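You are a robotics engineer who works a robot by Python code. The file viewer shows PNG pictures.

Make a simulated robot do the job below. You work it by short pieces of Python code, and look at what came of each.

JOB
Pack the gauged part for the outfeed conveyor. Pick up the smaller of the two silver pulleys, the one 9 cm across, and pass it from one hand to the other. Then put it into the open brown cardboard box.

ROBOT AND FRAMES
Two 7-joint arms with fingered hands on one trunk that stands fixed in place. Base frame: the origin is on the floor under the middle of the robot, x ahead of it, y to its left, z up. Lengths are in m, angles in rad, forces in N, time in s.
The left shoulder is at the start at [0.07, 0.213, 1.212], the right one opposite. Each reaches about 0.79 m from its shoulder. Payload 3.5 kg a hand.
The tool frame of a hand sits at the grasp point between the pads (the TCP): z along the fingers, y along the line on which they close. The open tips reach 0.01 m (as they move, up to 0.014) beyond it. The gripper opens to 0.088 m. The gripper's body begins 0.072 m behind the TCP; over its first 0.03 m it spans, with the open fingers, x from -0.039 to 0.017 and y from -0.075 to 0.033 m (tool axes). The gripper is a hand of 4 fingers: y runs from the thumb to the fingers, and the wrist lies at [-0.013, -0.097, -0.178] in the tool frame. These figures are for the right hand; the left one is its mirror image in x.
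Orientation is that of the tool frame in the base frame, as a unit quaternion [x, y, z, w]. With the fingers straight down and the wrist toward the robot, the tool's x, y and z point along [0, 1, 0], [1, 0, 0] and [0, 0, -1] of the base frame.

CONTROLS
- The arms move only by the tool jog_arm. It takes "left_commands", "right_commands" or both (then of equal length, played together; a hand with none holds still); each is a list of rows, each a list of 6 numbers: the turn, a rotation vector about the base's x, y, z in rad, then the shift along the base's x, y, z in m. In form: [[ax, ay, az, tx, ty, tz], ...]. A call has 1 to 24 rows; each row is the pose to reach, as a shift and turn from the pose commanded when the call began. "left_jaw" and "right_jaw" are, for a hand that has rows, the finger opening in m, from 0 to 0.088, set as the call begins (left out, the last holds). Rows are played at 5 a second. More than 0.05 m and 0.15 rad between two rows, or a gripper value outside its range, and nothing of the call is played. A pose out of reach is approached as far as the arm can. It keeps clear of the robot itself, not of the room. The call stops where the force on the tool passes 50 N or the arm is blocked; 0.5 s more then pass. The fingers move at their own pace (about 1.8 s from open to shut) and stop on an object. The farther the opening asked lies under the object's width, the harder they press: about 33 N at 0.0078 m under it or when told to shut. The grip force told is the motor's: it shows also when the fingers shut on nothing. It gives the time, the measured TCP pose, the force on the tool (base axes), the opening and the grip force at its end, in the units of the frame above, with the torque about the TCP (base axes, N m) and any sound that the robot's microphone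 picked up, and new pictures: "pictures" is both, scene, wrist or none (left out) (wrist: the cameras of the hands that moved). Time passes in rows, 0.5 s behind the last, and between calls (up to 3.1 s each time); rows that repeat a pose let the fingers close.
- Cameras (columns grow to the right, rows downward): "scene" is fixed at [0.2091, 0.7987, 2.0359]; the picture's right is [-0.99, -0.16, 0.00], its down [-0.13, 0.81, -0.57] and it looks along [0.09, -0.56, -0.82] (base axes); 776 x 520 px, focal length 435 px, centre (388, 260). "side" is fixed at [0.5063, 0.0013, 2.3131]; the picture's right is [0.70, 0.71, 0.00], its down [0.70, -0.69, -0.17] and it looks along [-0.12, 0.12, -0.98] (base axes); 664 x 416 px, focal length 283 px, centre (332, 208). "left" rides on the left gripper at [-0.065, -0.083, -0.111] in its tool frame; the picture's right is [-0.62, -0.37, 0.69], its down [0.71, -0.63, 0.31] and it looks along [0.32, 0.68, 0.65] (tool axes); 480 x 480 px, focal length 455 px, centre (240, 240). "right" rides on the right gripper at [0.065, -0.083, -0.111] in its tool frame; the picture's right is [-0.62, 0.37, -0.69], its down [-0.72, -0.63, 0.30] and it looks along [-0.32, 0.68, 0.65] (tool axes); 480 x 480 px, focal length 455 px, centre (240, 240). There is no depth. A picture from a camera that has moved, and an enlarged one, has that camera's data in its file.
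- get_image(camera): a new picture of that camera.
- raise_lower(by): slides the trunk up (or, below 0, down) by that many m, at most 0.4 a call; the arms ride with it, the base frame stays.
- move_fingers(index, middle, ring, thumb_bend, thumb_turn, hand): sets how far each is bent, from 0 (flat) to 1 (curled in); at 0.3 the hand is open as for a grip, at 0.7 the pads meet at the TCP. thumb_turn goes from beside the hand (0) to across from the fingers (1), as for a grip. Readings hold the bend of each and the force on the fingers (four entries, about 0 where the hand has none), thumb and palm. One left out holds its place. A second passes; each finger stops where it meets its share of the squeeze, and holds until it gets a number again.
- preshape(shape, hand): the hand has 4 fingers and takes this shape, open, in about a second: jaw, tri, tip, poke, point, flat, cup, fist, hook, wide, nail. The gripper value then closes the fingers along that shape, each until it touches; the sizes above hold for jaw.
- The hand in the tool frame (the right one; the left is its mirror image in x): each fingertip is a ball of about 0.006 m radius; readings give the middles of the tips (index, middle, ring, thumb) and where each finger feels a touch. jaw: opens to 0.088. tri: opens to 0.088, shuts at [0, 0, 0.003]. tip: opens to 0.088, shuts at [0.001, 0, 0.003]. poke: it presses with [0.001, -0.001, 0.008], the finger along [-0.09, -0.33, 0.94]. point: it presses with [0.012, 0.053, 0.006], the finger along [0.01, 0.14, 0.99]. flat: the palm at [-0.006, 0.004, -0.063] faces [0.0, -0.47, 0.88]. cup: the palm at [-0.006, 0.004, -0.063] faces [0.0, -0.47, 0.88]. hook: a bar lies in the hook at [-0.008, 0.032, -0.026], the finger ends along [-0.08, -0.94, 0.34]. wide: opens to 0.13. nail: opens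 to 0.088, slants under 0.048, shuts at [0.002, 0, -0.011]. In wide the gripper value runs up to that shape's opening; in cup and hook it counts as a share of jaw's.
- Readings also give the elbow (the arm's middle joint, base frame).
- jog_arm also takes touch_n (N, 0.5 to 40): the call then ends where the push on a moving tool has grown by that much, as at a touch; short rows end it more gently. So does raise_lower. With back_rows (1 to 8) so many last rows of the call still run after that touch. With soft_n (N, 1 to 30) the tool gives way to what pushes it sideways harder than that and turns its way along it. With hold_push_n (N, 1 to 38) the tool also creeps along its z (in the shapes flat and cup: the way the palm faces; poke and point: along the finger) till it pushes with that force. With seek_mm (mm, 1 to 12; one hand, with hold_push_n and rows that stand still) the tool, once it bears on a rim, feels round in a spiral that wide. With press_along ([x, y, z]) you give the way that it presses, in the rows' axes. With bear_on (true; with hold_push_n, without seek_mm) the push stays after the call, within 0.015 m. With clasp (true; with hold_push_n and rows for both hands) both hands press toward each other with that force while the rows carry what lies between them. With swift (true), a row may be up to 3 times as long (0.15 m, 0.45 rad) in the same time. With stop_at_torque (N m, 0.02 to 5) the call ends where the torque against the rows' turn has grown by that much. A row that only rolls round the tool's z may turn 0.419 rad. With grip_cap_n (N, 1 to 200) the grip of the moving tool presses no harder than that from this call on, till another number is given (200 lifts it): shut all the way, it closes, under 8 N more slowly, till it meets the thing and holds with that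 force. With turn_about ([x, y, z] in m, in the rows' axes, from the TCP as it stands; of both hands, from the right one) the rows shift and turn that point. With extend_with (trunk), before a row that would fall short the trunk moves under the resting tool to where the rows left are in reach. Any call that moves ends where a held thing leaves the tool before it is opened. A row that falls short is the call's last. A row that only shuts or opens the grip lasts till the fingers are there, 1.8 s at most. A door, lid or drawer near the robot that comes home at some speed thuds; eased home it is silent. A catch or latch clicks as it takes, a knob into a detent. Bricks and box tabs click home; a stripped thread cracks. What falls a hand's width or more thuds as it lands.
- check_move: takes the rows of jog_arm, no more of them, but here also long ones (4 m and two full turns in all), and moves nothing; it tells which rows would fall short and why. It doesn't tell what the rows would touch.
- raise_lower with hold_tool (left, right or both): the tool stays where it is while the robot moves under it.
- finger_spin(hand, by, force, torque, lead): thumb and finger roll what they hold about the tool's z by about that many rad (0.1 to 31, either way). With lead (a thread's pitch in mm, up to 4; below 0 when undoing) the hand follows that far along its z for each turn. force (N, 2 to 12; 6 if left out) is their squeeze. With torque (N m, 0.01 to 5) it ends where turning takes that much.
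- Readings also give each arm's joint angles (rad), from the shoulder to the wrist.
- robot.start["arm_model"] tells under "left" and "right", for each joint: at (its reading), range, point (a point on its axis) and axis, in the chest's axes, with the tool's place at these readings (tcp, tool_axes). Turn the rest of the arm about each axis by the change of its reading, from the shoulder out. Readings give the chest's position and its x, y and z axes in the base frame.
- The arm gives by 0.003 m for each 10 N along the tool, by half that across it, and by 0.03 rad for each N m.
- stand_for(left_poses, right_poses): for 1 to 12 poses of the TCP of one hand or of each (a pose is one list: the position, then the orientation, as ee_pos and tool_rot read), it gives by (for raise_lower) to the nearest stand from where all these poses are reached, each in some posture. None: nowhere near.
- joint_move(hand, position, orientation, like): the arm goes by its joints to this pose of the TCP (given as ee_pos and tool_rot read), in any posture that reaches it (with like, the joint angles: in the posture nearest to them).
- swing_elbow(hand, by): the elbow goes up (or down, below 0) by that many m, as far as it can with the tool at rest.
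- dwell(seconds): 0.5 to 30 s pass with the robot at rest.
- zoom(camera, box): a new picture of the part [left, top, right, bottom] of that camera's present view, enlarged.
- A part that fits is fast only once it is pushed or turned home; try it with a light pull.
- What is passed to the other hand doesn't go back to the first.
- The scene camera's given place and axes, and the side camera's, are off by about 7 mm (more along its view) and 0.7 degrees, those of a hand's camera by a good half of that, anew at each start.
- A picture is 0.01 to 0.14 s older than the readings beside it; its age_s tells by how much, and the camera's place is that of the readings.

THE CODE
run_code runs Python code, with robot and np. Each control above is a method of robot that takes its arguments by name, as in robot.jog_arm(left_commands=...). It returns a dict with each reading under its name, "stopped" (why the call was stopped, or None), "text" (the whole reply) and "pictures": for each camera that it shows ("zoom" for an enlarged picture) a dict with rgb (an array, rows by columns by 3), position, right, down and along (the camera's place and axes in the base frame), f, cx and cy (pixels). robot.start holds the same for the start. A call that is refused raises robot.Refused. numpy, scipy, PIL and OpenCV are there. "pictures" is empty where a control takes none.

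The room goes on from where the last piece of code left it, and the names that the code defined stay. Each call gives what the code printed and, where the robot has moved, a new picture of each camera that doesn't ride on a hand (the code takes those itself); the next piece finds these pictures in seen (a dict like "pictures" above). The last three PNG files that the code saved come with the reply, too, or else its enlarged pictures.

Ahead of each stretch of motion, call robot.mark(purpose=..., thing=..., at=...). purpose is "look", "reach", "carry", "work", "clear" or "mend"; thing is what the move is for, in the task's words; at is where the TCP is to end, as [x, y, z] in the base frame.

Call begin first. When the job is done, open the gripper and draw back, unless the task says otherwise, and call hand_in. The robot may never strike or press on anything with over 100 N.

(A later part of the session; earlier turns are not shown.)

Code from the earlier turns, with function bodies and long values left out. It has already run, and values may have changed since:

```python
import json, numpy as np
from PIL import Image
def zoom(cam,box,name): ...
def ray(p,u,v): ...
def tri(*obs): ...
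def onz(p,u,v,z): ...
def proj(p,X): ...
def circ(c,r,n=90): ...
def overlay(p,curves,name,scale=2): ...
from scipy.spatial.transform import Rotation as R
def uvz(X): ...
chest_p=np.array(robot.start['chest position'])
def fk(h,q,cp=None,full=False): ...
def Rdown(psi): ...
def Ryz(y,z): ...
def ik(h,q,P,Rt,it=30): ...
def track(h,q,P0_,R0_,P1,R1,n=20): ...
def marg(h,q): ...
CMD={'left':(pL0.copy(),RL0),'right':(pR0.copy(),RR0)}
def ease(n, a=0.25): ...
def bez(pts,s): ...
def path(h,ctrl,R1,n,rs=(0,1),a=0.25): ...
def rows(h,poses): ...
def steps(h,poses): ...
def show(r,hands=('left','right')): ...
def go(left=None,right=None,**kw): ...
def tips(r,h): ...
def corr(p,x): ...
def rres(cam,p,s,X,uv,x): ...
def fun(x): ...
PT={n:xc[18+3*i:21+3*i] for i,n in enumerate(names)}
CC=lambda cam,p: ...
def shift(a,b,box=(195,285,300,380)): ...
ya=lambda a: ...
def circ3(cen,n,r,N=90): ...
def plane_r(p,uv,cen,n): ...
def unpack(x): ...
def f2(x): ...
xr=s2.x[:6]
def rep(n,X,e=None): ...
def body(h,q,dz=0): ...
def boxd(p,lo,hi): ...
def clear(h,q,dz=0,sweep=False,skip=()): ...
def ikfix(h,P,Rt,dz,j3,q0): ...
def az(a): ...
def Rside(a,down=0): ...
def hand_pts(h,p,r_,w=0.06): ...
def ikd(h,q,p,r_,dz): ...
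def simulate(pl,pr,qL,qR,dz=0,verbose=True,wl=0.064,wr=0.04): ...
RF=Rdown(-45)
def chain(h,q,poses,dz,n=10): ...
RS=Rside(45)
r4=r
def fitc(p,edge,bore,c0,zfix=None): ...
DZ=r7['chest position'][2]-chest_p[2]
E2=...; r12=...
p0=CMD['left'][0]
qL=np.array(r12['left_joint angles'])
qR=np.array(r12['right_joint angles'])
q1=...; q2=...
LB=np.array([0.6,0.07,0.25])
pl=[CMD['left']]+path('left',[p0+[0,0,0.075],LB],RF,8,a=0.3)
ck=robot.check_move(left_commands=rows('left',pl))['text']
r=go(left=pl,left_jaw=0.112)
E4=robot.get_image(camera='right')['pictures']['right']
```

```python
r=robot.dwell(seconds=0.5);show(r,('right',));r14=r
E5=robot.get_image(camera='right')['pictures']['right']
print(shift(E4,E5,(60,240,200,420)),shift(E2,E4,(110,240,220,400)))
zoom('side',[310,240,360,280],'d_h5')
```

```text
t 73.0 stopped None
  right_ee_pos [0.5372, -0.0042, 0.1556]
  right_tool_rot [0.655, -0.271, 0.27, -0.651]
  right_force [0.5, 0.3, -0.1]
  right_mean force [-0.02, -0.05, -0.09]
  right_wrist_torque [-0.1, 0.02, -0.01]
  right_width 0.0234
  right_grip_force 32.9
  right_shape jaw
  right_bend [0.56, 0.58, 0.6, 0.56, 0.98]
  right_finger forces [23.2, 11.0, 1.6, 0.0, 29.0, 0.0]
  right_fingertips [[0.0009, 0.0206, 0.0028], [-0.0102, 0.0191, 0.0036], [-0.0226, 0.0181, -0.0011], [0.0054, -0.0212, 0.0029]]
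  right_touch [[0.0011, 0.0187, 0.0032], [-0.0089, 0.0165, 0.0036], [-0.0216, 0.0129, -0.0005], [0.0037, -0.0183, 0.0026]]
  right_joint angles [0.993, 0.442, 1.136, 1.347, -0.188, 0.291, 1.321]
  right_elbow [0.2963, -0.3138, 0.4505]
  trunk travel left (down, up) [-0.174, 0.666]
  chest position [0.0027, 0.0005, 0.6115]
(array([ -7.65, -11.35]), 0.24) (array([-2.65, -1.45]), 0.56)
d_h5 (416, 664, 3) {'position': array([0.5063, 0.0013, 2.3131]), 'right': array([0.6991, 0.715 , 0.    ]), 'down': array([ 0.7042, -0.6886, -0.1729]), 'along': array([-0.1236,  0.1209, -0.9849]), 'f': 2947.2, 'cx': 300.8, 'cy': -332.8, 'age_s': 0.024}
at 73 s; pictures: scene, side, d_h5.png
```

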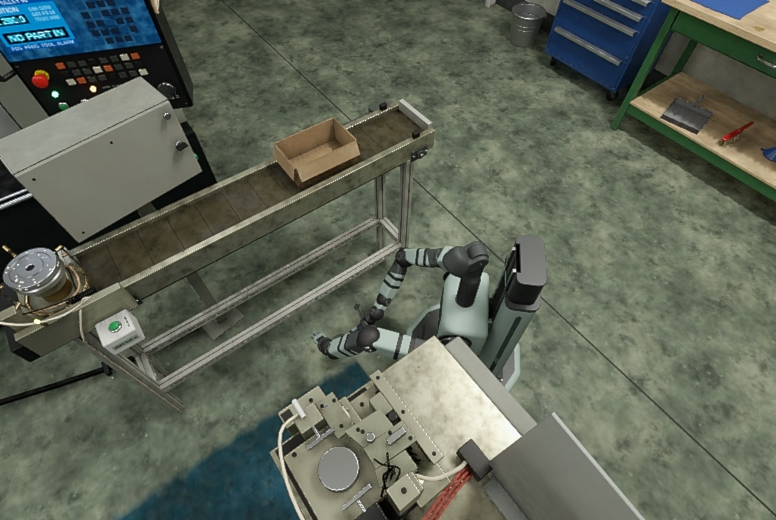

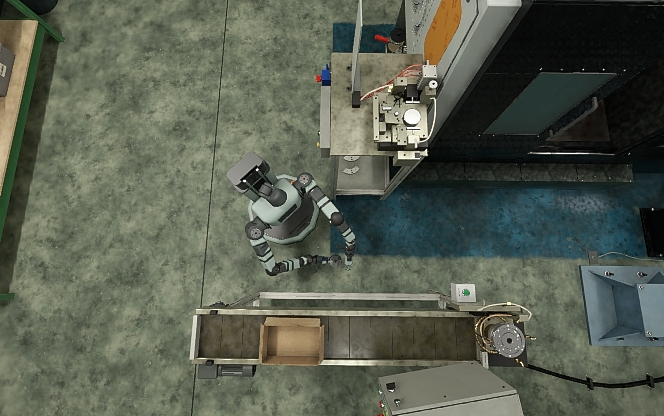

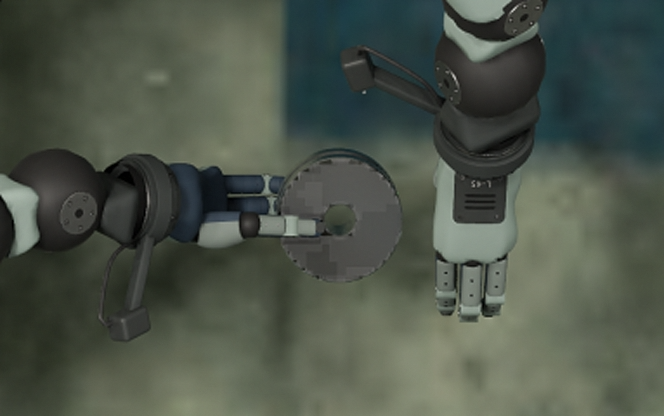

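```python
E6=robot.get_image(camera='right')['pictures']['right'];E7=robot.get_image(camera='left')['pictures']['left']
Image.fromarray(np.vstack([np.hstack([E4['rgb'],E5['rgb']]),np.hstack([E6['rgb'],E7['rgb']])])).resize((1400,1400),Image.BICUBIC).save('w2.png')
p=zoom('scene',[300,300,400,375],'s_h5')
Image.fromarray(p['rgb']).save('s_h5.png')
```

```text
s_h5 (520, 776, 3) {'position': array([0.2091, 0.7987, 2.0359]), 'right': array([-0.9868, -0.1618,  0.    ]), 'down': array([-0.1331,  0.8123, -0.5679]), 'along': array([ 0.0919, -0.5604, -0.8231]), 'f': 3016.8, 'cx': 651.5, 'cy': -277.3, 'age_s': 0.021}
at 73 s; pictures: w2.png, s_h5.png
```

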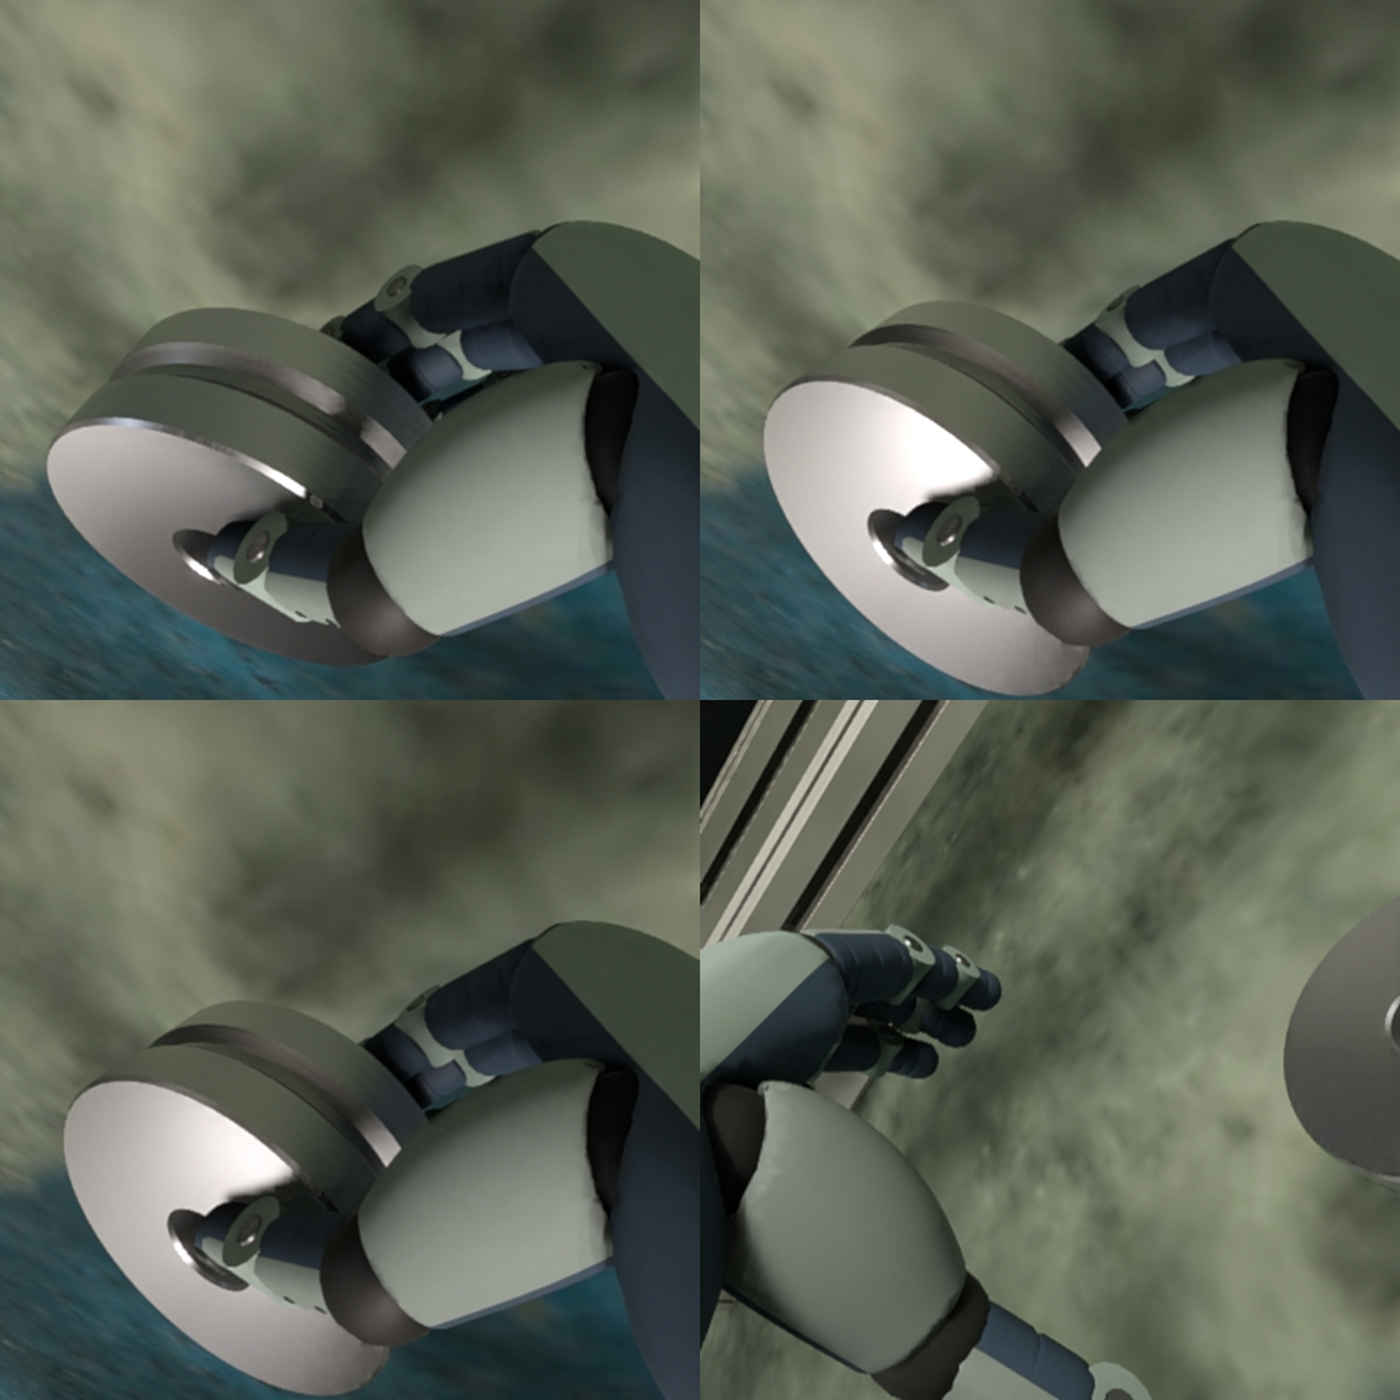

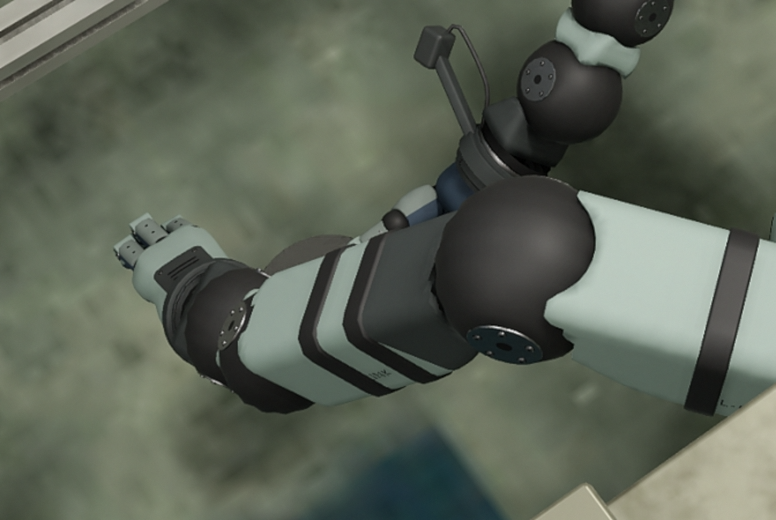

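```python
BC=np.mean([PT[k] for k in ('b0','b1','b2','b3')],0)
robot.mark(purpose='carry',thing='the smaller silver pulley, to the cardboard box',at=[float(BC[0]+0.02),float(BC[1]+0.02),0.95])
p0=CMD['right'][0]
pr=path('right',[p0+[-0.012,-0.018,0.02]],RS,6,a=0.4)
r=go(right=pr,grip_cap_n=15,pictures='wrist');show(r,('right',));F1=r['pictures']['right']
r=robot.dwell(seconds=0.8);show(r,('right',));r15=r
F2=robot.get_image(camera='right')['pictures']['right']
Image.fromarray(np.hstack([F1['rgb'],F2['rgb']])).resize((1440,720),Image.BICUBIC).save('w2.png')
```

```text
t 74.6 stopped None
  right_ee_pos [0.5246, -0.0215, 0.1757]
  right_tool_rot [0.656, -0.271, 0.27, -0.65]
  right_force [0.0, 0.2, -5.8]
  right_wrist_torque [-0.11, 0.05, 0.0]
  right_width 0.0267
  right_grip_force 15.3
  right_shape jaw
  right_bend [0.57, 0.57, 0.57, 0.56, 1.0]
  right_finger forces [10.2, 6.8, 3.1, 0.1, 14.5, 0.1]
  right_fingertips [[0.0052, 0.0197, 0.0041], [-0.008, 0.0213, 0.0036], [-0.0227, 0.0215, 0.0001], [-0.0013, -0.0232, 0.003]]
  right_touch [[0.0048, 0.0169, 0.0043], [-0.0089, 0.0166, 0.0042], [-0.0224, 0.0168, -0.0003], [-0.0011, -0.0184, 0.0031]]
  right_joint angles [1.037, 0.541, 1.121, 1.503, -0.19, 0.339, 1.302]
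  right_elbow [0.2954, -0.3428, 0.4662]
  right joints allow a turn about the tool's z of [1.745, -2.094]
  trunk travel left (down, up) [-0.174, 0.666]
  chest position [0.0027, 0.0004, 0.6115]
t 75.4 stopped None
  right_ee_pos [0.5245, -0.0213, 0.1755]
  right_tool_rot [0.656, -0.271, 0.271, -0.65]
  right_force [-0.2, -0.8, -5.6]
  right_mean force [0.28, 0.35, -5.46]
  right_wrist_torque [-0.09, 0.09, 0.0]
  right_width 0.0266
  right_grip_force 15.3
  right_shape jaw
  right_bend [0.57, 0.57, 0.57, 0.56, 1.0]
  right_finger forces [10.2, 6.8, 2.8, 0.0, 14.3, 0.0]
  right_fingertips [[0.0053, 0.0196, 0.0036], [-0.008, 0.0213, 0.0036], [-0.0227, 0.0215, 0.0001], [-0.0013, -0.0232, 0.003]]
  right_touch [[0.0048, 0.0174, 0.003], [-0.0082, 0.0169, 0.004], [-0.0226, 0.0169, 0.0005], [-0.0015, -0.0191, 0.0029]]
  right_joint angles [1.035, 0.539, 1.122, 1.503, -0.19, 0.337, 1.302]
  right_elbow [0.2954, -0.3428, 0.4662]
  trunk travel left (down, up) [-0.174, 0.666]
  chest position [0.0026, 0.0004, 0.6115]
at 75 s; pictures: scene, side, w2.png
```

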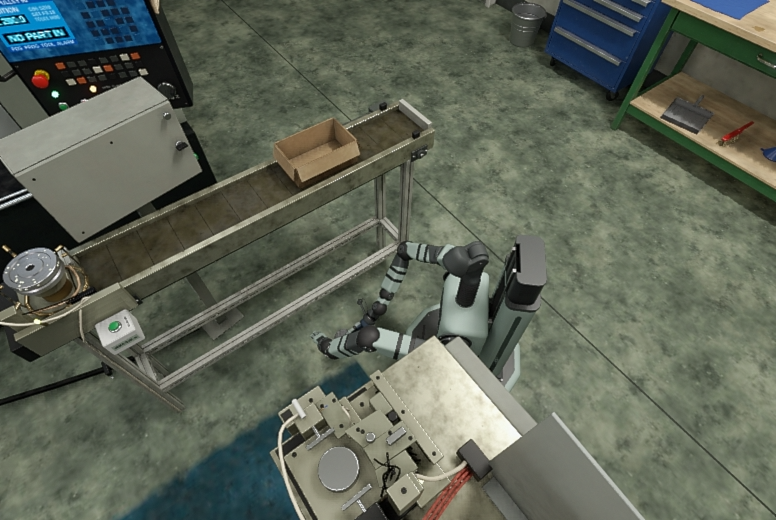

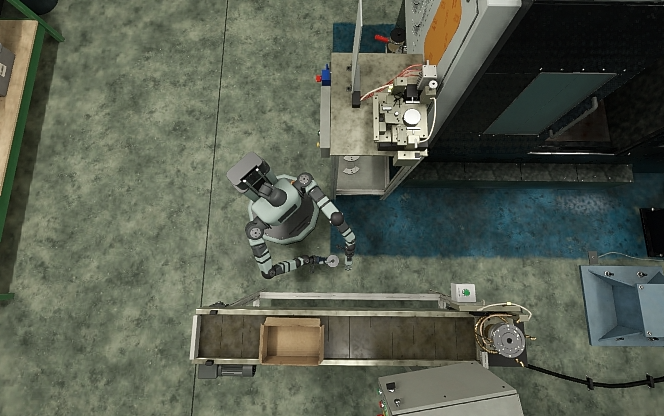

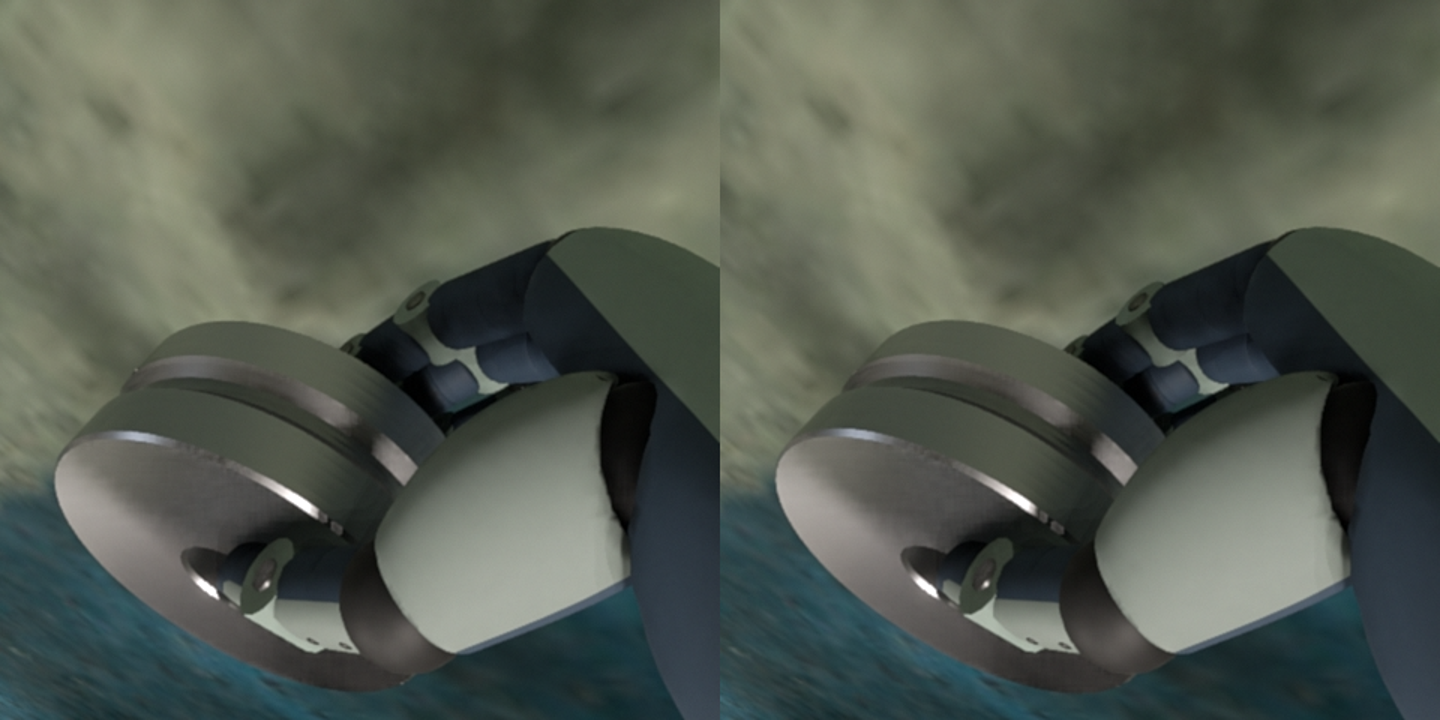

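```python
qL=np.array(r15['left_joint angles']);qR=np.array(r15['right_joint angles'])
AB=44.3;RP=Rside(AB,35);FLOOR=0.904
PP=np.r_[BC[:2],FLOOR+0.052]+az(AB)*0.034+RP.apply([0.004,0,0])
HOV=PP+[0,0,0.12]
keep=dict(CMD)
for dz in (0,-0.07):
    up=dz-DZ
    CMD['right']=(keep['right'][0]+[0,0,up],RS)
    p0=CMD['right'][0]
    pr=path('right',[p0+[-0.03,-0.07,0.25],[0.5,-0.16,1.17],HOV+[-0.02,0.03,0.07],HOV],RP,22,rs=(0.35,0.95),a=0.2)
    print(dz,steps('right',pr))
    q1,q2=simulate(None,pr,qL,qR,dz,verbose=3,wl=0.062,wr=0.024)
    print([(uvz(p_)[1].round(2),p_[2].round(2)) for p_,_ in pr])
    CMD['right']=(HOV,RP)
    q1,q2=simulate(None,path('right',[PP],RP,4),qL,q2,dz,verbose=3)
CMD.update(keep)
print(clear('left',qL,sweep=True,skip=('sh',)),clear('right',qR,sweep=True))
```

```text
0 (np.float64(0.032532264900384), 0.054769658282551065)
0 L [ 1.81 -0.09 -0.    1.24 -0.42 -0.04 -0.56] 0 [0.36 0.19 1.25] ('strip', (0.118, 'sh')) | R [ 1.05  0.56  1.12  1.53 -0.19  0.34  1.3 ] 0.0 [ 0.29 -0.35  1.07] ('conv', (0.1, 'cam')) gap 0.117
3 L [ 1.81 -0.09 -0.    1.24 -0.42 -0.04 -0.56] 0 [0.36 0.19 1.25] ('strip', (0.118, 'sh')) | R [ 1.18  0.72  1.14  1.79 -0.08  0.42  1.34] 0.0 [ 0.29 -0.39  1.11] ('conv', (0.092, 'cam')) gap 0.12
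6 L [ 1.81 -0.09 -0.    1.24 -0.42 -0.04 -0.56] 0 [0.36 0.19 1.25] ('strip', (0.118, 'sh')) | R [1.41 0.92 1.19 2.06 0.16 0.42 1.48] 0.0 [ 0.26 -0.43  1.17] ('conv', (0.116, 'cam')) gap 0.122
9 L [ 1.81 -0.09 -0.    1.24 -0.42 -0.04 -0.56] 0 [0.36 0.19 1.25] ('strip', (0.118, 'sh')) | R [1.73 1.06 1.28 2.14 0.59 0.23 1.76] 0.0 [ 0.24 -0.46  1.23] ('conv', (0.134, 'hand')) gap 0.162
12 L [ 1.81 -0.09 -0.    1.24 -0.42 -0.04 -0.56] 0 [0.36 0.19 1.25] ('strip', (0.118, 'sh')) | R [ 1.98  1.05  1.33  1.93  0.94 -0.14  1.77] 0.0 [ 0.23 -0.45  1.28] ('conv', (0.158, 'hand')) gap 0.247
15 L [ 1.81 -0.09 -0.    1.24 -0.42 -0.04 -0.56] 0 [0.36 0.19 1.25] ('strip', (0.118, 'sh')) | R [ 2.1   0.86  1.22  1.42  1.16 -0.42  1.46] 0.0 [ 0.26 -0.42  1.31] ('conv', (0.182, 'hand')) gap 0.29
18 L [ 1.81 -0.09 -0.    1.24 -0.42 -0.04 -0.56] 0 [0.36 0.19 1.25] ('strip', (0.118, 'sh')) | R [ 1.99  0.4   0.7   0.52  1.18 -1.    1.06] 0.0 [ 0.33 -0.31  1.31] ('conv', (0.174, 'hand')) gap 0.29
21 L [ 1.81 -0.09 -0.    1.24 -0.42 -0.04 -0.56] 0 [0.36 0.19 1.25] ('strip', (0.118, 'sh')) | R [ 1.85  0.34  0.41  0.34  0.8  -1.27  1.32] 0.0 [ 0.35 -0.3   1.27] ('conv', (0.146, 'hand')) gap 0.29
[(np.float64(0.63), np.float64(0.79)), (np.float64(0.64), np.float64(0.8)), (np.float64(0.64), np.float64(0.82)), (np.float64(0.64), np.float64(0.85)), (np.float64(0.65), np.float64(0.88)), (np.float64(0.65), np.float64(0.91)), (np.float64(0.66), np.float64(0.94)), (np.float64(0.67), np.float64(0.97)), (np.float64(0.68), np.float64(1.0)), (np.float64(0.7), np.float64(1.03)), (np.float64(0.72), np.float64(1.05)), (np.float64(0.74), np.float64(1.08)), (np.float64(0.76), np.float64(1.1)), (np.float64(0.79), np.float64(1.11)), (np.float64(0.82), np.float64(1.12)), (np.float64(0.85), np.float64(1.12)), (np.float64(0.89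), np.float64(1.12)), (np.float64(0.92), np.float64(1.12)), (np.float64(0.95), np.float64(1.11)), (np.float64(0.96), np.float64(1.09)), (np.float64(0.97), np.float64(1.08)), (np.float64(0.98), np.float64(1.08))]
0 L [ 1.81 -0.09 -0.    1.24 -0.42 -0.04 -0.56] 0 [0.36 0.19 1.25] ('strip', (0.118, 'sh')) | R [ 1.81  0.35  0.47  0.35  0.82 -1.21  1.29] 0.0 [ 0.35 -0.3   1.26] ('conv', (0.123, 'hand')) gap 0.29
3 L [ 1.81 -0.09 -0.    1.24 -0.42 -0.04 -0.56] 0 [0.36 0.19 1.25] ('strip', (0.118, 'sh')) | R [ 1.61  0.38  0.62  0.31  0.74 -1.04  1.29] 0.0 [ 0.35 -0.31  1.2 ] ('conv', (0.026, 'hand')) gap 0.29
-0.07 (np.float64(0.03493158963631385), 0.054769658282551065)
0 L [ 1.81 -0.09 -0.    1.24 -0.42 -0.04 -0.56] 0 [0.36 0.19 1.18] ('strip', (0.061, 'sh')) | R [ 1.05  0.56  1.12  1.53 -0.19  0.34  1.3 ] 0.0 [ 0.29 -0.35  1.  ] ('conv', (0.086, 'elbow')) gap 0.117
3 L [ 1.81 -0.09 -0.    1.24 -0.42 -0.04 -0.56] 0 [0.36 0.19 1.18] ('strip', (0.061, 'sh')) | R [ 1.2   0.73  1.14  1.81 -0.06  0.42  1.35] 0.0 [ 0.29 -0.39  1.04] ('conv', (0.091, 'cam')) gap 0.119
6 L [ 1.81 -0.09 -0.    1.24 -0.42 -0.04 -0.56] 0 [0.36 0.19 1.18] ('strip', (0.061, 'sh')) | R [1.44 0.94 1.2  2.08 0.21 0.42 1.52] 0.0 [ 0.26 -0.44  1.11] ('conv', (0.082, 'cam')) gap 0.119
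9 L [ 1.81 -0.09 -0.    1.24 -0.42 -0.04 -0.56] 0 [0.36 0.19 1.18] ('strip', (0.061, 'sh')) | R [1.78 1.05 1.31 2.16 0.65 0.2  1.82] 0.0 [ 0.24 -0.46  1.17] ('conv', (0.113, 'hand')) gap 0.165
12 L [ 1.81 -0.09 -0.    1.24 -0.42 -0.04 -0.56] 0 [0.36 0.19 1.18] ('strip', (0.061, 'sh')) | R [ 2.07  1.02  1.37  1.93  1.02 -0.2   1.83] 0.0 [ 0.23 -0.45  1.22] ('conv', (0.134, 'hand')) gap 0.255
15 L [ 1.81 -0.09 -0.    1.24 -0.42 -0.04 -0.56] 0 [0.36 0.19 1.18] ('strip', (0.061, 'sh')) | R [ 2.23  0.8   1.21  1.35  1.27 -0.52  1.46] 0.0 [ 0.26 -0.4   1.27] ('conv', (0.173, 'hand')) gap 0.29
18 L [ 1.81 -0.09 -0.    1.24 -0.42 -0.04 -0.56] 0 [0.36 0.19 1.18] ('strip', (0.061, 'sh')) | R [ 2.06  0.28  0.33  0.39  1.07 -1.39  1.16] 0.0 [ 0.34 -0.28  1.25] ('conv', (0.175, 'hand')) gap 0.29
21 L [ 1.81 -0.09 -0.    1.24 -0.42 -0.04 -0.56] 0 [0.36 0.19 1.18] ('strip', (0.061, 'sh')) | R [ 1.94  0.31  0.22  0.27  0.59 -1.48  1.54] 0.0 [ 0.34 -0.3   1.22] ('conv', (0.146, 'hand')) gap 0.29
[(np.float64(0.63), np.float64(0.72)), (np.float64(0.64), np.float64(0.73)), (np.float64(0.64), np.float64(0.75)), (np.float64(0.64), np.float64(0.79)), (np.float64(0.65), np.float64(0.82)), (np.float64(0.66), np.float64(0.85)), (np.float64(0.66), np.float64(0.88)), (np.float64(0.67), np.float64(0.92)), (np.float64(0.68), np.float64(0.95)), (np.float64(0.7), np.float64(0.98)), (np.float64(0.71), np.float64(1.01)), (np.float64(0.73), np.float64(1.04)), (np.float64(0.75), np.float64(1.06)), (np.float64(0.78), np.float64(1.09)), (np.float64(0.81), np.float64(1.1)), (np.float64(0.84), np.float64(1.11)), (np.float64(0.88), np.float64(1.12)), (np.float64(0.91), np.float64(1.12)), (np.float64(0.94), np.float64(1.11)), (np.float64(0.96), np.float64(1.09)), (np.float64(0.97), np.float64(1.08)), (np.float64(0.98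), np.float64(1.08))]
0 L [ 1.81 -0.09 -0.    1.24 -0.42 -0.04 -0.56] 0 [0.36 0.19 1.18] ('strip', (0.061, 'sh')) | R [ 1.91  0.32  0.28  0.3   0.68 -1.41  1.44] 0.0 [ 0.35 -0.3   1.21] ('conv', (0.123, 'hand')) gap 0.29
3 L [ 1.81 -0.09 -0.    1.24 -0.42 -0.04 -0.56] 0 [0.36 0.19 1.18] ('strip', (0.061, 'sh')) | R [ 1.75  0.36  0.52  0.31  0.84 -1.16  1.25] 0.0 [ 0.35 -0.3   1.17] ('conv', (0.026, 'hand')) gap 0.29
{'bench': (0.066, 'upper'), 'strip': (0.045, 'upper'), 'gauge': (0.163, 'upper'), 'conv': (0.165, 'hand'), 'base': (0.7, 'hand')} {'bench': (0.455, 'hand'), 'strip': (0.442, 'sh'), 'gauge': (0.461, 'hand'), 'conv': (0.072, 'elbow'), 'base': (0.513, 'hand')}
at 75 s; pictures: none, as the robot has not moved
```

```python
def boxgap(P,Rt,withp=True,w=0.028):
    # wall clearance of hand (and pulley) points under the rim
    pts=[]
    for x in (0.005,-0.009,-0.025):
        pts+=[([x,w,0.003],0.006),([x*1.1,w+0.009,-0.015],0.009),([x*1.2,w+0.018,-0.036],0.011),([x*1.2,0.022,-0.072],0.013)]
    for t in np.linspace(0,0.07,5):
        for x in (0.005,-0.025):pts.append(([x,0.012-0.6*t,-0.075-0.8*t],0.018))
    pts+=[([0,-w,0.003],0.007),([0,-w-0.008,-0.025],0.009),([0.005,-0.04,-0.06],0.016),([-0.013,-0.062,-0.132],0.043)]
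    if withp:
        for a in np.linspace(0,2*np.pi,24):
            for y in (-0.0185,0.017):pts.append(([-0.004+0.045*np.cos(a),y,0.021+0.045*np.sin(a)],0))
    g=[9,9,9,9]
    for v,r_ in pts:
        X=P+Rt.apply(v);d=X-BC;s=d@az(AB);t=d@az(AB-90);hh=max(0,X[2]-1.002)
        for i,dd in enumerate((0.121-s,0.121+s,0.0765-t,0.0765+t)):
            g[i]=min(g[i],(np.hypot(dd,hh) if dd>0 or hh==0 and False else (hh if hh>0 else dd))-r_)
    return np.round(g,3)
for A in (44.3,35,28,20):
  for th in (35,):
    RP=Rside(A,th);best=None
    for s0 in np.arange(0.01,0.045,0.005):
        for t0 in np.arange(-0.015,0.03,0.005):
            P=np.r_[BC[:2],FLOOR+0.052]+az(AB)*s0+az(AB-90)*t0
            g=np.minimum(boxgap(P,RP),boxgap(P-az(A)*0.042,RP,False))
            if best is None or g.min()>best[0].min()+1e-4:best=(g,s0,t0,P)
    g,s0,t0,P=best
    p0=CMD['right'][0]+[0,0,0.62]
    way=[(p0,RS),(np.array([0.52,-0.14,1.05]),RS),(P+[0,0,0.12],RP)]
    q3,w3=chain('right',qR,way,0.02);q4,w4=chain('right',q3,[way[-1],(P,RP)],0.02,4)
    print(A,th,round(s0,3),round(t0,3),g,q3.round(2),q4.round(2),w3,w4)
    print('   ',robot.check_move(right_commands=rows('right',[(p_-[0,0,0.62],r_) for p_,r_ in way[1:]+[(P,RP)]]))['text'].split('\n')[0])
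```

```text
44.3 35 0.035 -0.005 [0.021 0.022 0.04  0.023] [ 1.84  0.36  0.55  0.39  0.95 -1.13  1.18] [ 1.59  0.39  0.74  0.34  0.83 -0.94  1.19] 0.0002 0.0001
    every row is in reach
35 35 0.035 0.01 [0.021 0.023 0.022 0.025] [ 1.83  0.35  0.54  0.36  0.93 -1.1   1.36] [ 1.58  0.38  0.73  0.31  0.8  -0.91  1.37] 0.0002 0.0002
    every row is in reach
28 35 0.025 0.015 [0.031 0.016 0.013 0.017] [ 1.85  0.38  0.66  0.4   1.05 -0.95  1.37] [ 1.59  0.42  0.88  0.37  0.93 -0.74  1.35] 0.0001 0.0001
    every row is in reach
20 35 0.01 0.02 [0.046 0.006 0.005 0.008] [ 1.88  0.46  0.84  0.5   1.15 -0.73  1.42] [ 1.63  0.53  1.03  0.55  0.98 -0.52  1.45] 0.0001 0.0001
    every row is in reach
at 75 s; pictures: scene, side
```

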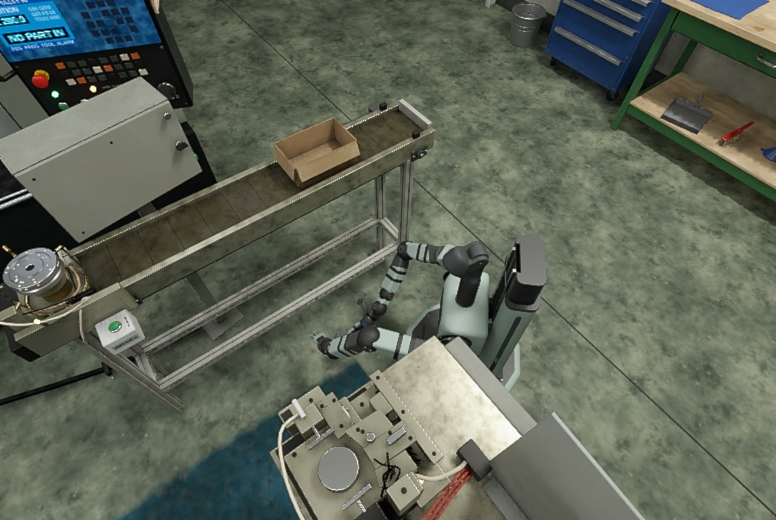

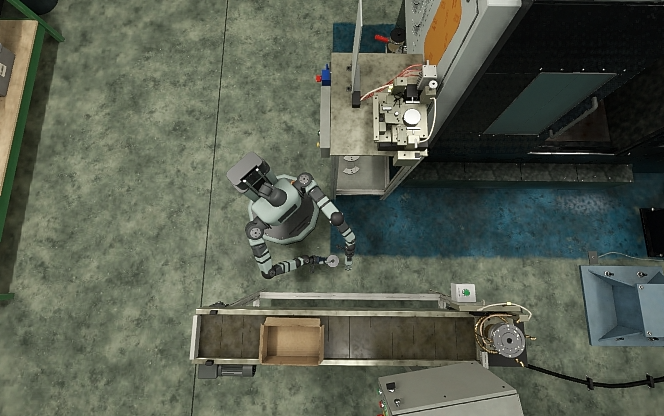

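```python
RP=Rside(AB,35)
PP=np.r_[BC[:2],FLOOR+0.052]+az(AB)*0.033+az(AB-90)*-0.006
robot.mark(purpose='carry',thing='the smaller silver pulley, to the cardboard box',at=[float(x) for x in PP])
for by in (0.4,0.22):
    r=robot.raise_lower(by=by);show(r,('right',))
    if r['stopped'] or r['right_width']<0.02 or r['right_grip_force']<10:break
    for h in ('left','right'):CMD[h]=(CMD[h][0]+[0,0,by],CMD[h][1])
r16=r
F3=robot.get_image(camera='right')['pictures']['right']
Image.fromarray(np.hstack([F2['rgb'],F3['rgb']])).resize((1440,720),Image.BICUBIC).save('w2.png')
DZ=r['chest position'][2]-chest_p[2]
HOV=PP+[0,0,0.115]
p0=CMD['right'][0]
pr=path('right',[p0+[-0.03,-0.07,0.25],[0.5,-0.16,1.16],HOV+[-0.02,0.03,0.06],HOV],RP,22,rs=(0.35,0.95),a=0.2)
print(steps('right',pr));print(robot.check_move(right_commands=rows('right',pr))['text'])
simulate(None,pr,np.array(r['left_joint angles']),np.array(r['right_joint angles']),DZ,verbose=3,wl=0.062,wr=0.024)
print([(float(uvz(p_)[1].round(2)),float(p_[2].round(3))) for p_,_ in pr])
p=zoom('side',[240,295,350,385],'d_box2')
overlay(CC('side',p),[(np.array([PT[k] for k in ('b0','b1','b2','b3','b0')]),(255,0,0))],'d_box2',1.5)
```

```text
t 80.9 stopped None
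  right_ee_pos [0.5245, -0.0222, 0.5748]
  right_tool_rot [0.656, -0.271, 0.27, -0.651]
  right_force [-0.3, -0.4, -5.5]
  right_wrist_torque [-0.11, 0.05, -0.01]
  right_width 0.0267
  right_grip_force 15.1
  right_shape jaw
  right_bend [0.57, 0.57, 0.56, 0.56, 1.0]
  right_finger forces [9.6, 7.2, 2.4, 0.1, 13.7, 0.0]
  right_fingertips [[0.0057, 0.0203, 0.0037], [-0.008, 0.0213, 0.0036], [-0.0239, 0.0216, 0.0006], [0.0003, -0.0229, 0.0025]]
  right_touch [[0.0059, 0.0174, 0.0035], [-0.0088, 0.0174, 0.0034], [-0.024, 0.0173, 0.0009], [-0.0002, -0.0192, 0.003]]
  right_joint angles [1.026, 0.548, 1.136, 1.511, -0.183, 0.342, 1.29]
  right_elbow [0.2908, -0.3414, 0.8616]
  trunk travel left (down, up) [-0.574, 0.266]
  chest position [0.0049, -0.0003, 1.0102]
t 84.1 stopped None
  right_ee_pos [0.5252, -0.0212, 0.7949]
  right_tool_rot [0.656, -0.271, 0.27, -0.651]
  right_force [-0.8, 0.5, -5.2]
  right_wrist_torque [-0.09, 0.06, -0.02]
  right_width 0.0267
  right_grip_force 15.1
  right_shape jaw
  right_bend [0.57, 0.57, 0.57, 0.56, 1.0]
  right_finger forces [9.6, 7.0, 2.6, 0.1, 13.9, 0.0]
  right_fingertips [[0.0057, 0.0203, 0.0037], [-0.0083, 0.0196, 0.0043], [-0.0219, 0.0203, 0.0013], [0.0003, -0.0229, 0.0025]]
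  right_touch [[0.0059, 0.0169, 0.0038], [-0.0087, 0.017, 0.0045], [-0.023, 0.0164, 0.0015], [-0.001, -0.0187, 0.0029]]
  right_joint angles [1.028, 0.546, 1.133, 1.511, -0.187, 0.342, 1.292]
  right_elbow [0.2914, -0.3433, 1.0814]
  trunk travel left (down, up) [-0.794, 0.046]
  chest position [0.006, -0.0007, 1.2301]
(np.float64(0.030913613420727477), 0.05476965828255111)
every row is in reach
right fingertips at the last pose, as now bent (base frame): [[0.669, -0.361, 1.05], [0.658, -0.35, 1.05], [0.646, -0.342, 1.051], [0.681, -0.34, 1.086]]
0 L [ 1.82 -0.09  0.    1.25 -0.42 -0.03 -0.57] 0 [0.36 0.19 1.28] ('strip', (0.133, 'sh')) | R [ 1.04  0.57  1.14  1.54 -0.18  0.34  1.3 ] 0.0 [ 0.29 -0.35  1.09] ('conv', (0.1, 'cam')) gap 0.116
3 L [ 1.82 -0.09  0.    1.25 -0.42 -0.03 -0.57] 0 [0.36 0.19 1.28] ('strip', (0.133, 'sh')) | R [ 1.17  0.72  1.15  1.79 -0.07  0.42  1.33] 0.0 [ 0.29 -0.39  1.13] ('conv', (0.095, 'cam')) gap 0.12
6 L [ 1.82 -0.09  0.    1.25 -0.42 -0.03 -0.57] 0 [0.36 0.19 1.28] ('strip', (0.133, 'sh')) | R [1.38 0.92 1.2  2.05 0.15 0.43 1.47] 0.0 [ 0.27 -0.43  1.18] ('conv', (0.126, 'cam')) gap 0.124
9 L [ 1.82 -0.09  0.    1.25 -0.42 -0.03 -0.57] 0 [0.36 0.19 1.28] ('strip', (0.133, 'sh')) | R [1.69 1.05 1.28 2.14 0.57 0.25 1.73] 0.0 [ 0.24 -0.46  1.24] ('conv', (0.14, 'hand')) gap 0.16
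12 L [ 1.82 -0.09  0.    1.25 -0.42 -0.03 -0.57] 0 [0.36 0.19 1.28] ('strip', (0.133, 'sh')) | R [ 1.93  1.05  1.33  1.95  0.91 -0.1   1.76] 0.0 [ 0.23 -0.46  1.28] ('conv', (0.159, 'hand')) gap 0.24
15 L [ 1.82 -0.09  0.    1.25 -0.42 -0.03 -0.57] 0 [0.36 0.19 1.28] ('strip', (0.133, 'sh')) | R [ 2.04  0.9   1.24  1.48  1.13 -0.37  1.49] 0.0 [ 0.26 -0.43  1.31] ('conv', (0.175, 'hand')) gap 0.29
18 L [ 1.82 -0.09  0.    1.25 -0.42 -0.03 -0.57] 0 [0.36 0.19 1.28] ('strip', (0.133, 'sh')) | R [ 1.98  0.52  0.91  0.72  1.21 -0.75  1.09] 0.0 [ 0.32 -0.34  1.32] ('conv', (0.166, 'hand')) gap 0.29
21 L [ 1.82 -0.09  0.    1.25 -0.42 -0.03 -0.57] 0 [0.36 0.19 1.28] ('strip', (0.133, 'sh')) | R [ 1.85  0.38  0.58  0.42  0.97 -1.1   1.17] 0.0 [ 0.35 -0.31  1.28] ('conv', (0.141, 'hand')) gap 0.29
[(0.63, 0.806), (0.64, 0.819), (0.64, 0.84), (0.64, 0.867), (0.65, 0.896), (0.65, 0.925), (0.66, 0.954), (0.67, 0.982), (0.68, 1.009), (0.7, 1.034), (0.71, 1.058), (0.74, 1.078), (0.76, 1.095), (0.79, 1.106), (0.82, 1.113), (0.85, 1.116), (0.88, 1.114), (0.91, 1.107), (0.94, 1.097), (0.95, 1.086), (0.96, 1.077), (0.97, 1.071)]
d_box2 (416, 664, 3) {'position': array([0.5063, 0.0013, 2.3131]), 'right': array([0.6991, 0.715 , 0.    ]), 'down': array([ 0.7042, -0.6886, -0.1729]), 'along': array([-0.1236,  0.1209, -0.9849]), 'f': 1309.9, 'cx': 503.0, 'cy': -402.1, 'age_s': 0.032}
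at 84 s; pictures: scene, side, w2.png, d_box2.png
```

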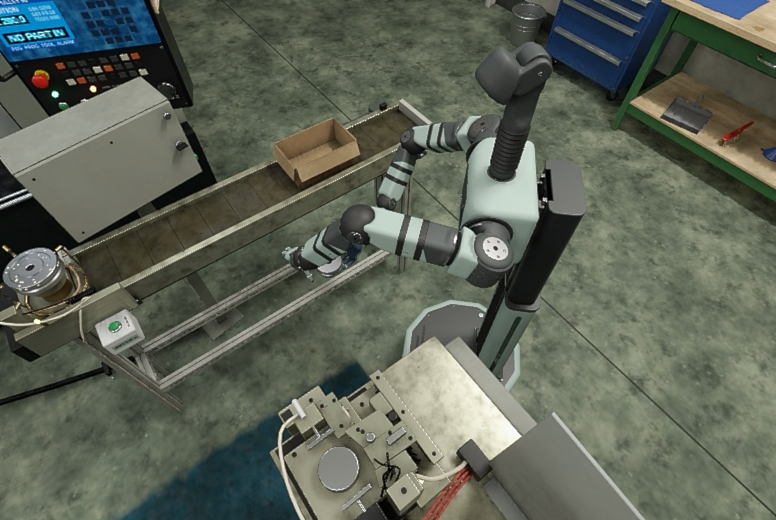

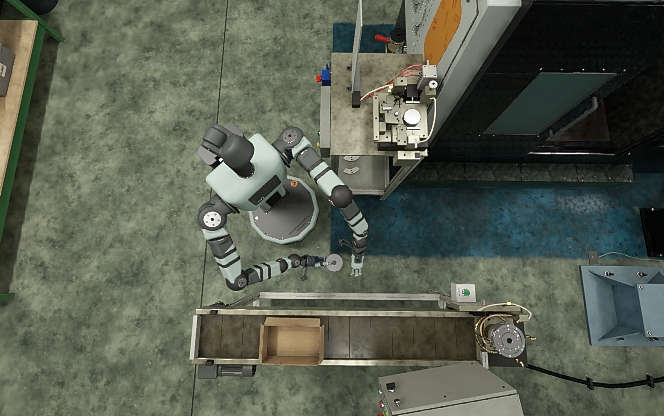

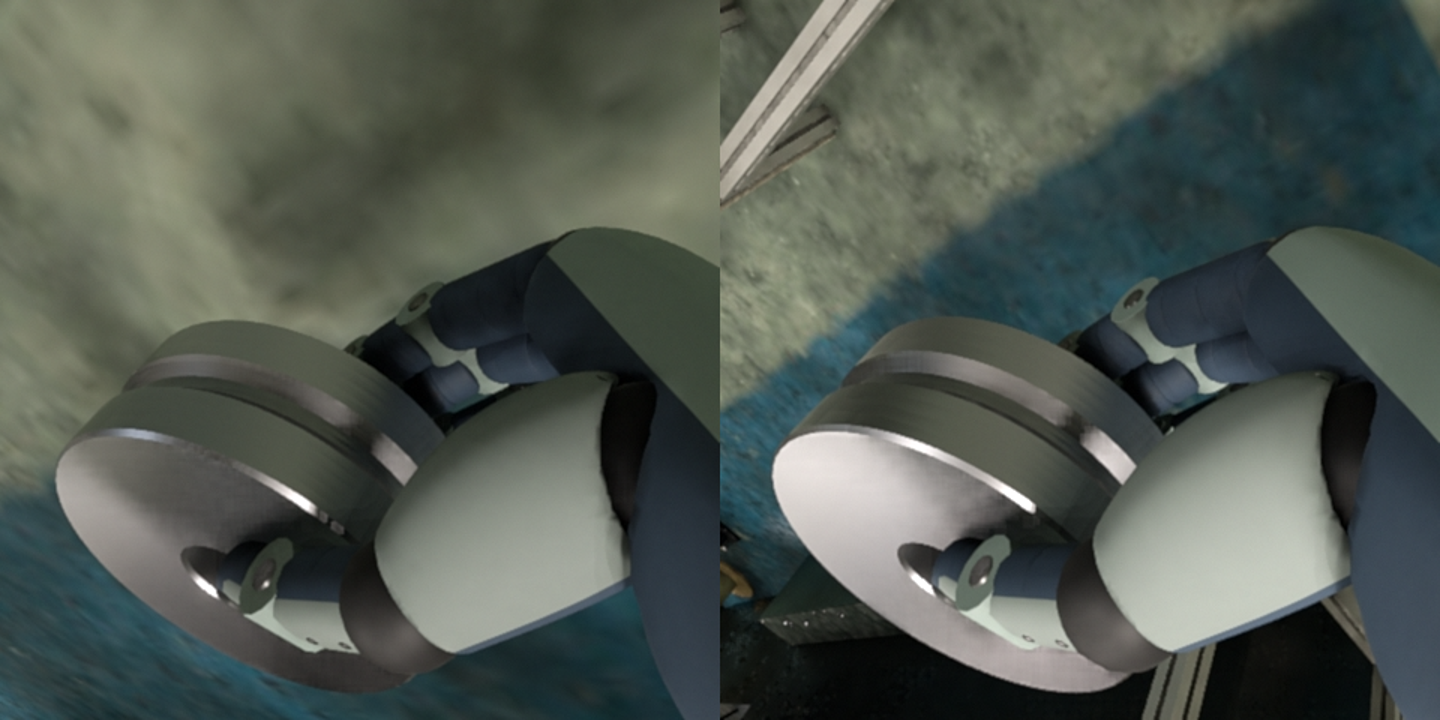

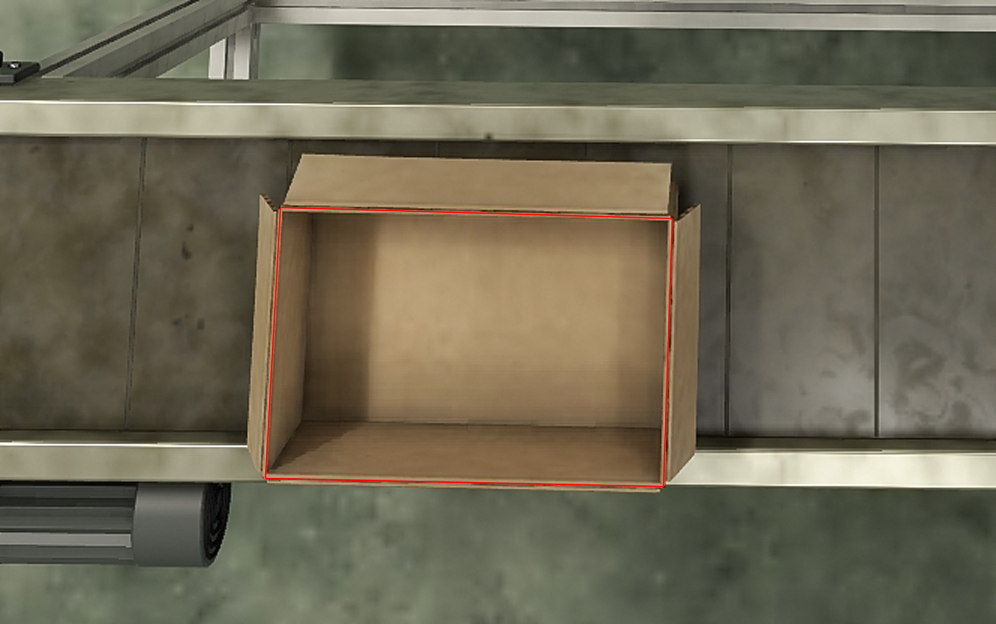

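```python
r=go(right=pr,pictures='wrist');show(r,('right',));r17=r;G1=r['pictures']['right']
pRm=np.array(r['right_ee_pos']);RRm=R.from_quat(r['right_tool_rot'])
rim=np.array([PT[k] for k in ('b0','b1','b2','b3','b0')]);flo=rim.copy();flo[:,2]=FLOOR
def dense(X,n=30):return np.vstack([np.linspace(a,b,n) for a,b in zip(X[:-1],X[1:])])
def vis(p,X):return np.array([x for x in X if (x-p['position'])@p['along']>0.03])
def pul(P,Rt,cen=(-0.004,-0.001,0.021)):
    n=Rt.apply([0,1,0]);m=P+Rt.apply(cen)
    return [(circ3(m-n*0.017,n,0.0447),(255,0,0)),(circ3(m-n*0.018,n,0.0115),(255,0,0)),(circ3(m+n*0.017,n,0.0447),(0,255,0))]
g1=corr(G1,xr)
overlay(g1,[(vis(g1,dense(rim)),(0,0,255)),(vis(g1,dense(flo)),(0,255,255))]+pul(pRm,RRm),'oR',2)
T=tips(r,'right')
p=zoom('side',[245,290,345,380],'d_box3');overlay(CC('side',p),[(rim,(0,0,255))]+pul(pRm,RRm)+[([t],(255,255,0)) for t in T],'d_box3',2)
p=zoom('scene',[260,80,380,200],'s_box3');overlay(CC('scene',p),[(rim,(0,0,255))]+pul(pRm,RRm)+[([t],(255,255,0)) for t in T],'s_box3',1.7)
```

```text
t 89.7 stopped None
  right_ee_pos [0.6697, -0.3511, 1.0707]
  right_tool_rot [0.817, -0.345, 0.178, -0.426]
  right_force [0.0, 1.0, -5.9]
  right_wrist_torque [-0.08, 0.04, -0.02]
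  right_width 0.027
  right_grip_force 15.5
  right_shape jaw
  right_bend [0.57, 0.57, 0.57, 0.55, 1.0]
  right_finger forces [9.4, 6.3, 2.3, 0.0, 13.6, 0.1]
  right_fingertips [[0.005, 0.021, 0.0035], [-0.0083, 0.0196, 0.0043], [-0.0224, 0.0198, -0.0008], [0.0003, -0.0229, 0.0025]]
  right_touch [[0.0054, 0.0171, 0.0044], [-0.0086, 0.0173, 0.0035], [-0.0233, 0.0154, 0.0005], [0.0004, -0.0195, 0.003]]
  right_joint angles [1.873, 0.398, 0.639, 0.459, 1.04, -1.033, 1.119]
  right_elbow [0.3444, -0.3111, 1.2898]
  right joints allow a turn about the tool's z of [0.175, 0.0]
  trunk travel left (down, up) [-0.794, 0.046]
  chest position [0.0062, -0.0003, 1.2302]
d_box3 (416, 664, 3) {'position': array([0.5063, 0.0013, 2.3131]), 'right': array([0.6991, 0.715 , 0.    ]), 'down': array([ 0.7042, -0.6886, -0.1729]), 'along': array([-0.1236,  0.1209, -0.9849]), 'f': 1309.9, 'cx': 503.0, 'cy': -379.0, 'age_s': 0.021}
s_box3 (520, 776, 3) {'position': array([0.2091, 0.7987, 2.0359]), 'right': array([-0.9868, -0.1618,  0.    ]), 'down': array([-0.1331,  0.8123, -0.5679]), 'along': array([ 0.0919, -0.5604, -0.8231]), 'f': 1885.5, 'cx': 682.7, 'cy': 780.0, 'age_s': 0.052}
at 90 s; pictures: scene, side, oR.png, d_box3.png, s_box3.png
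```

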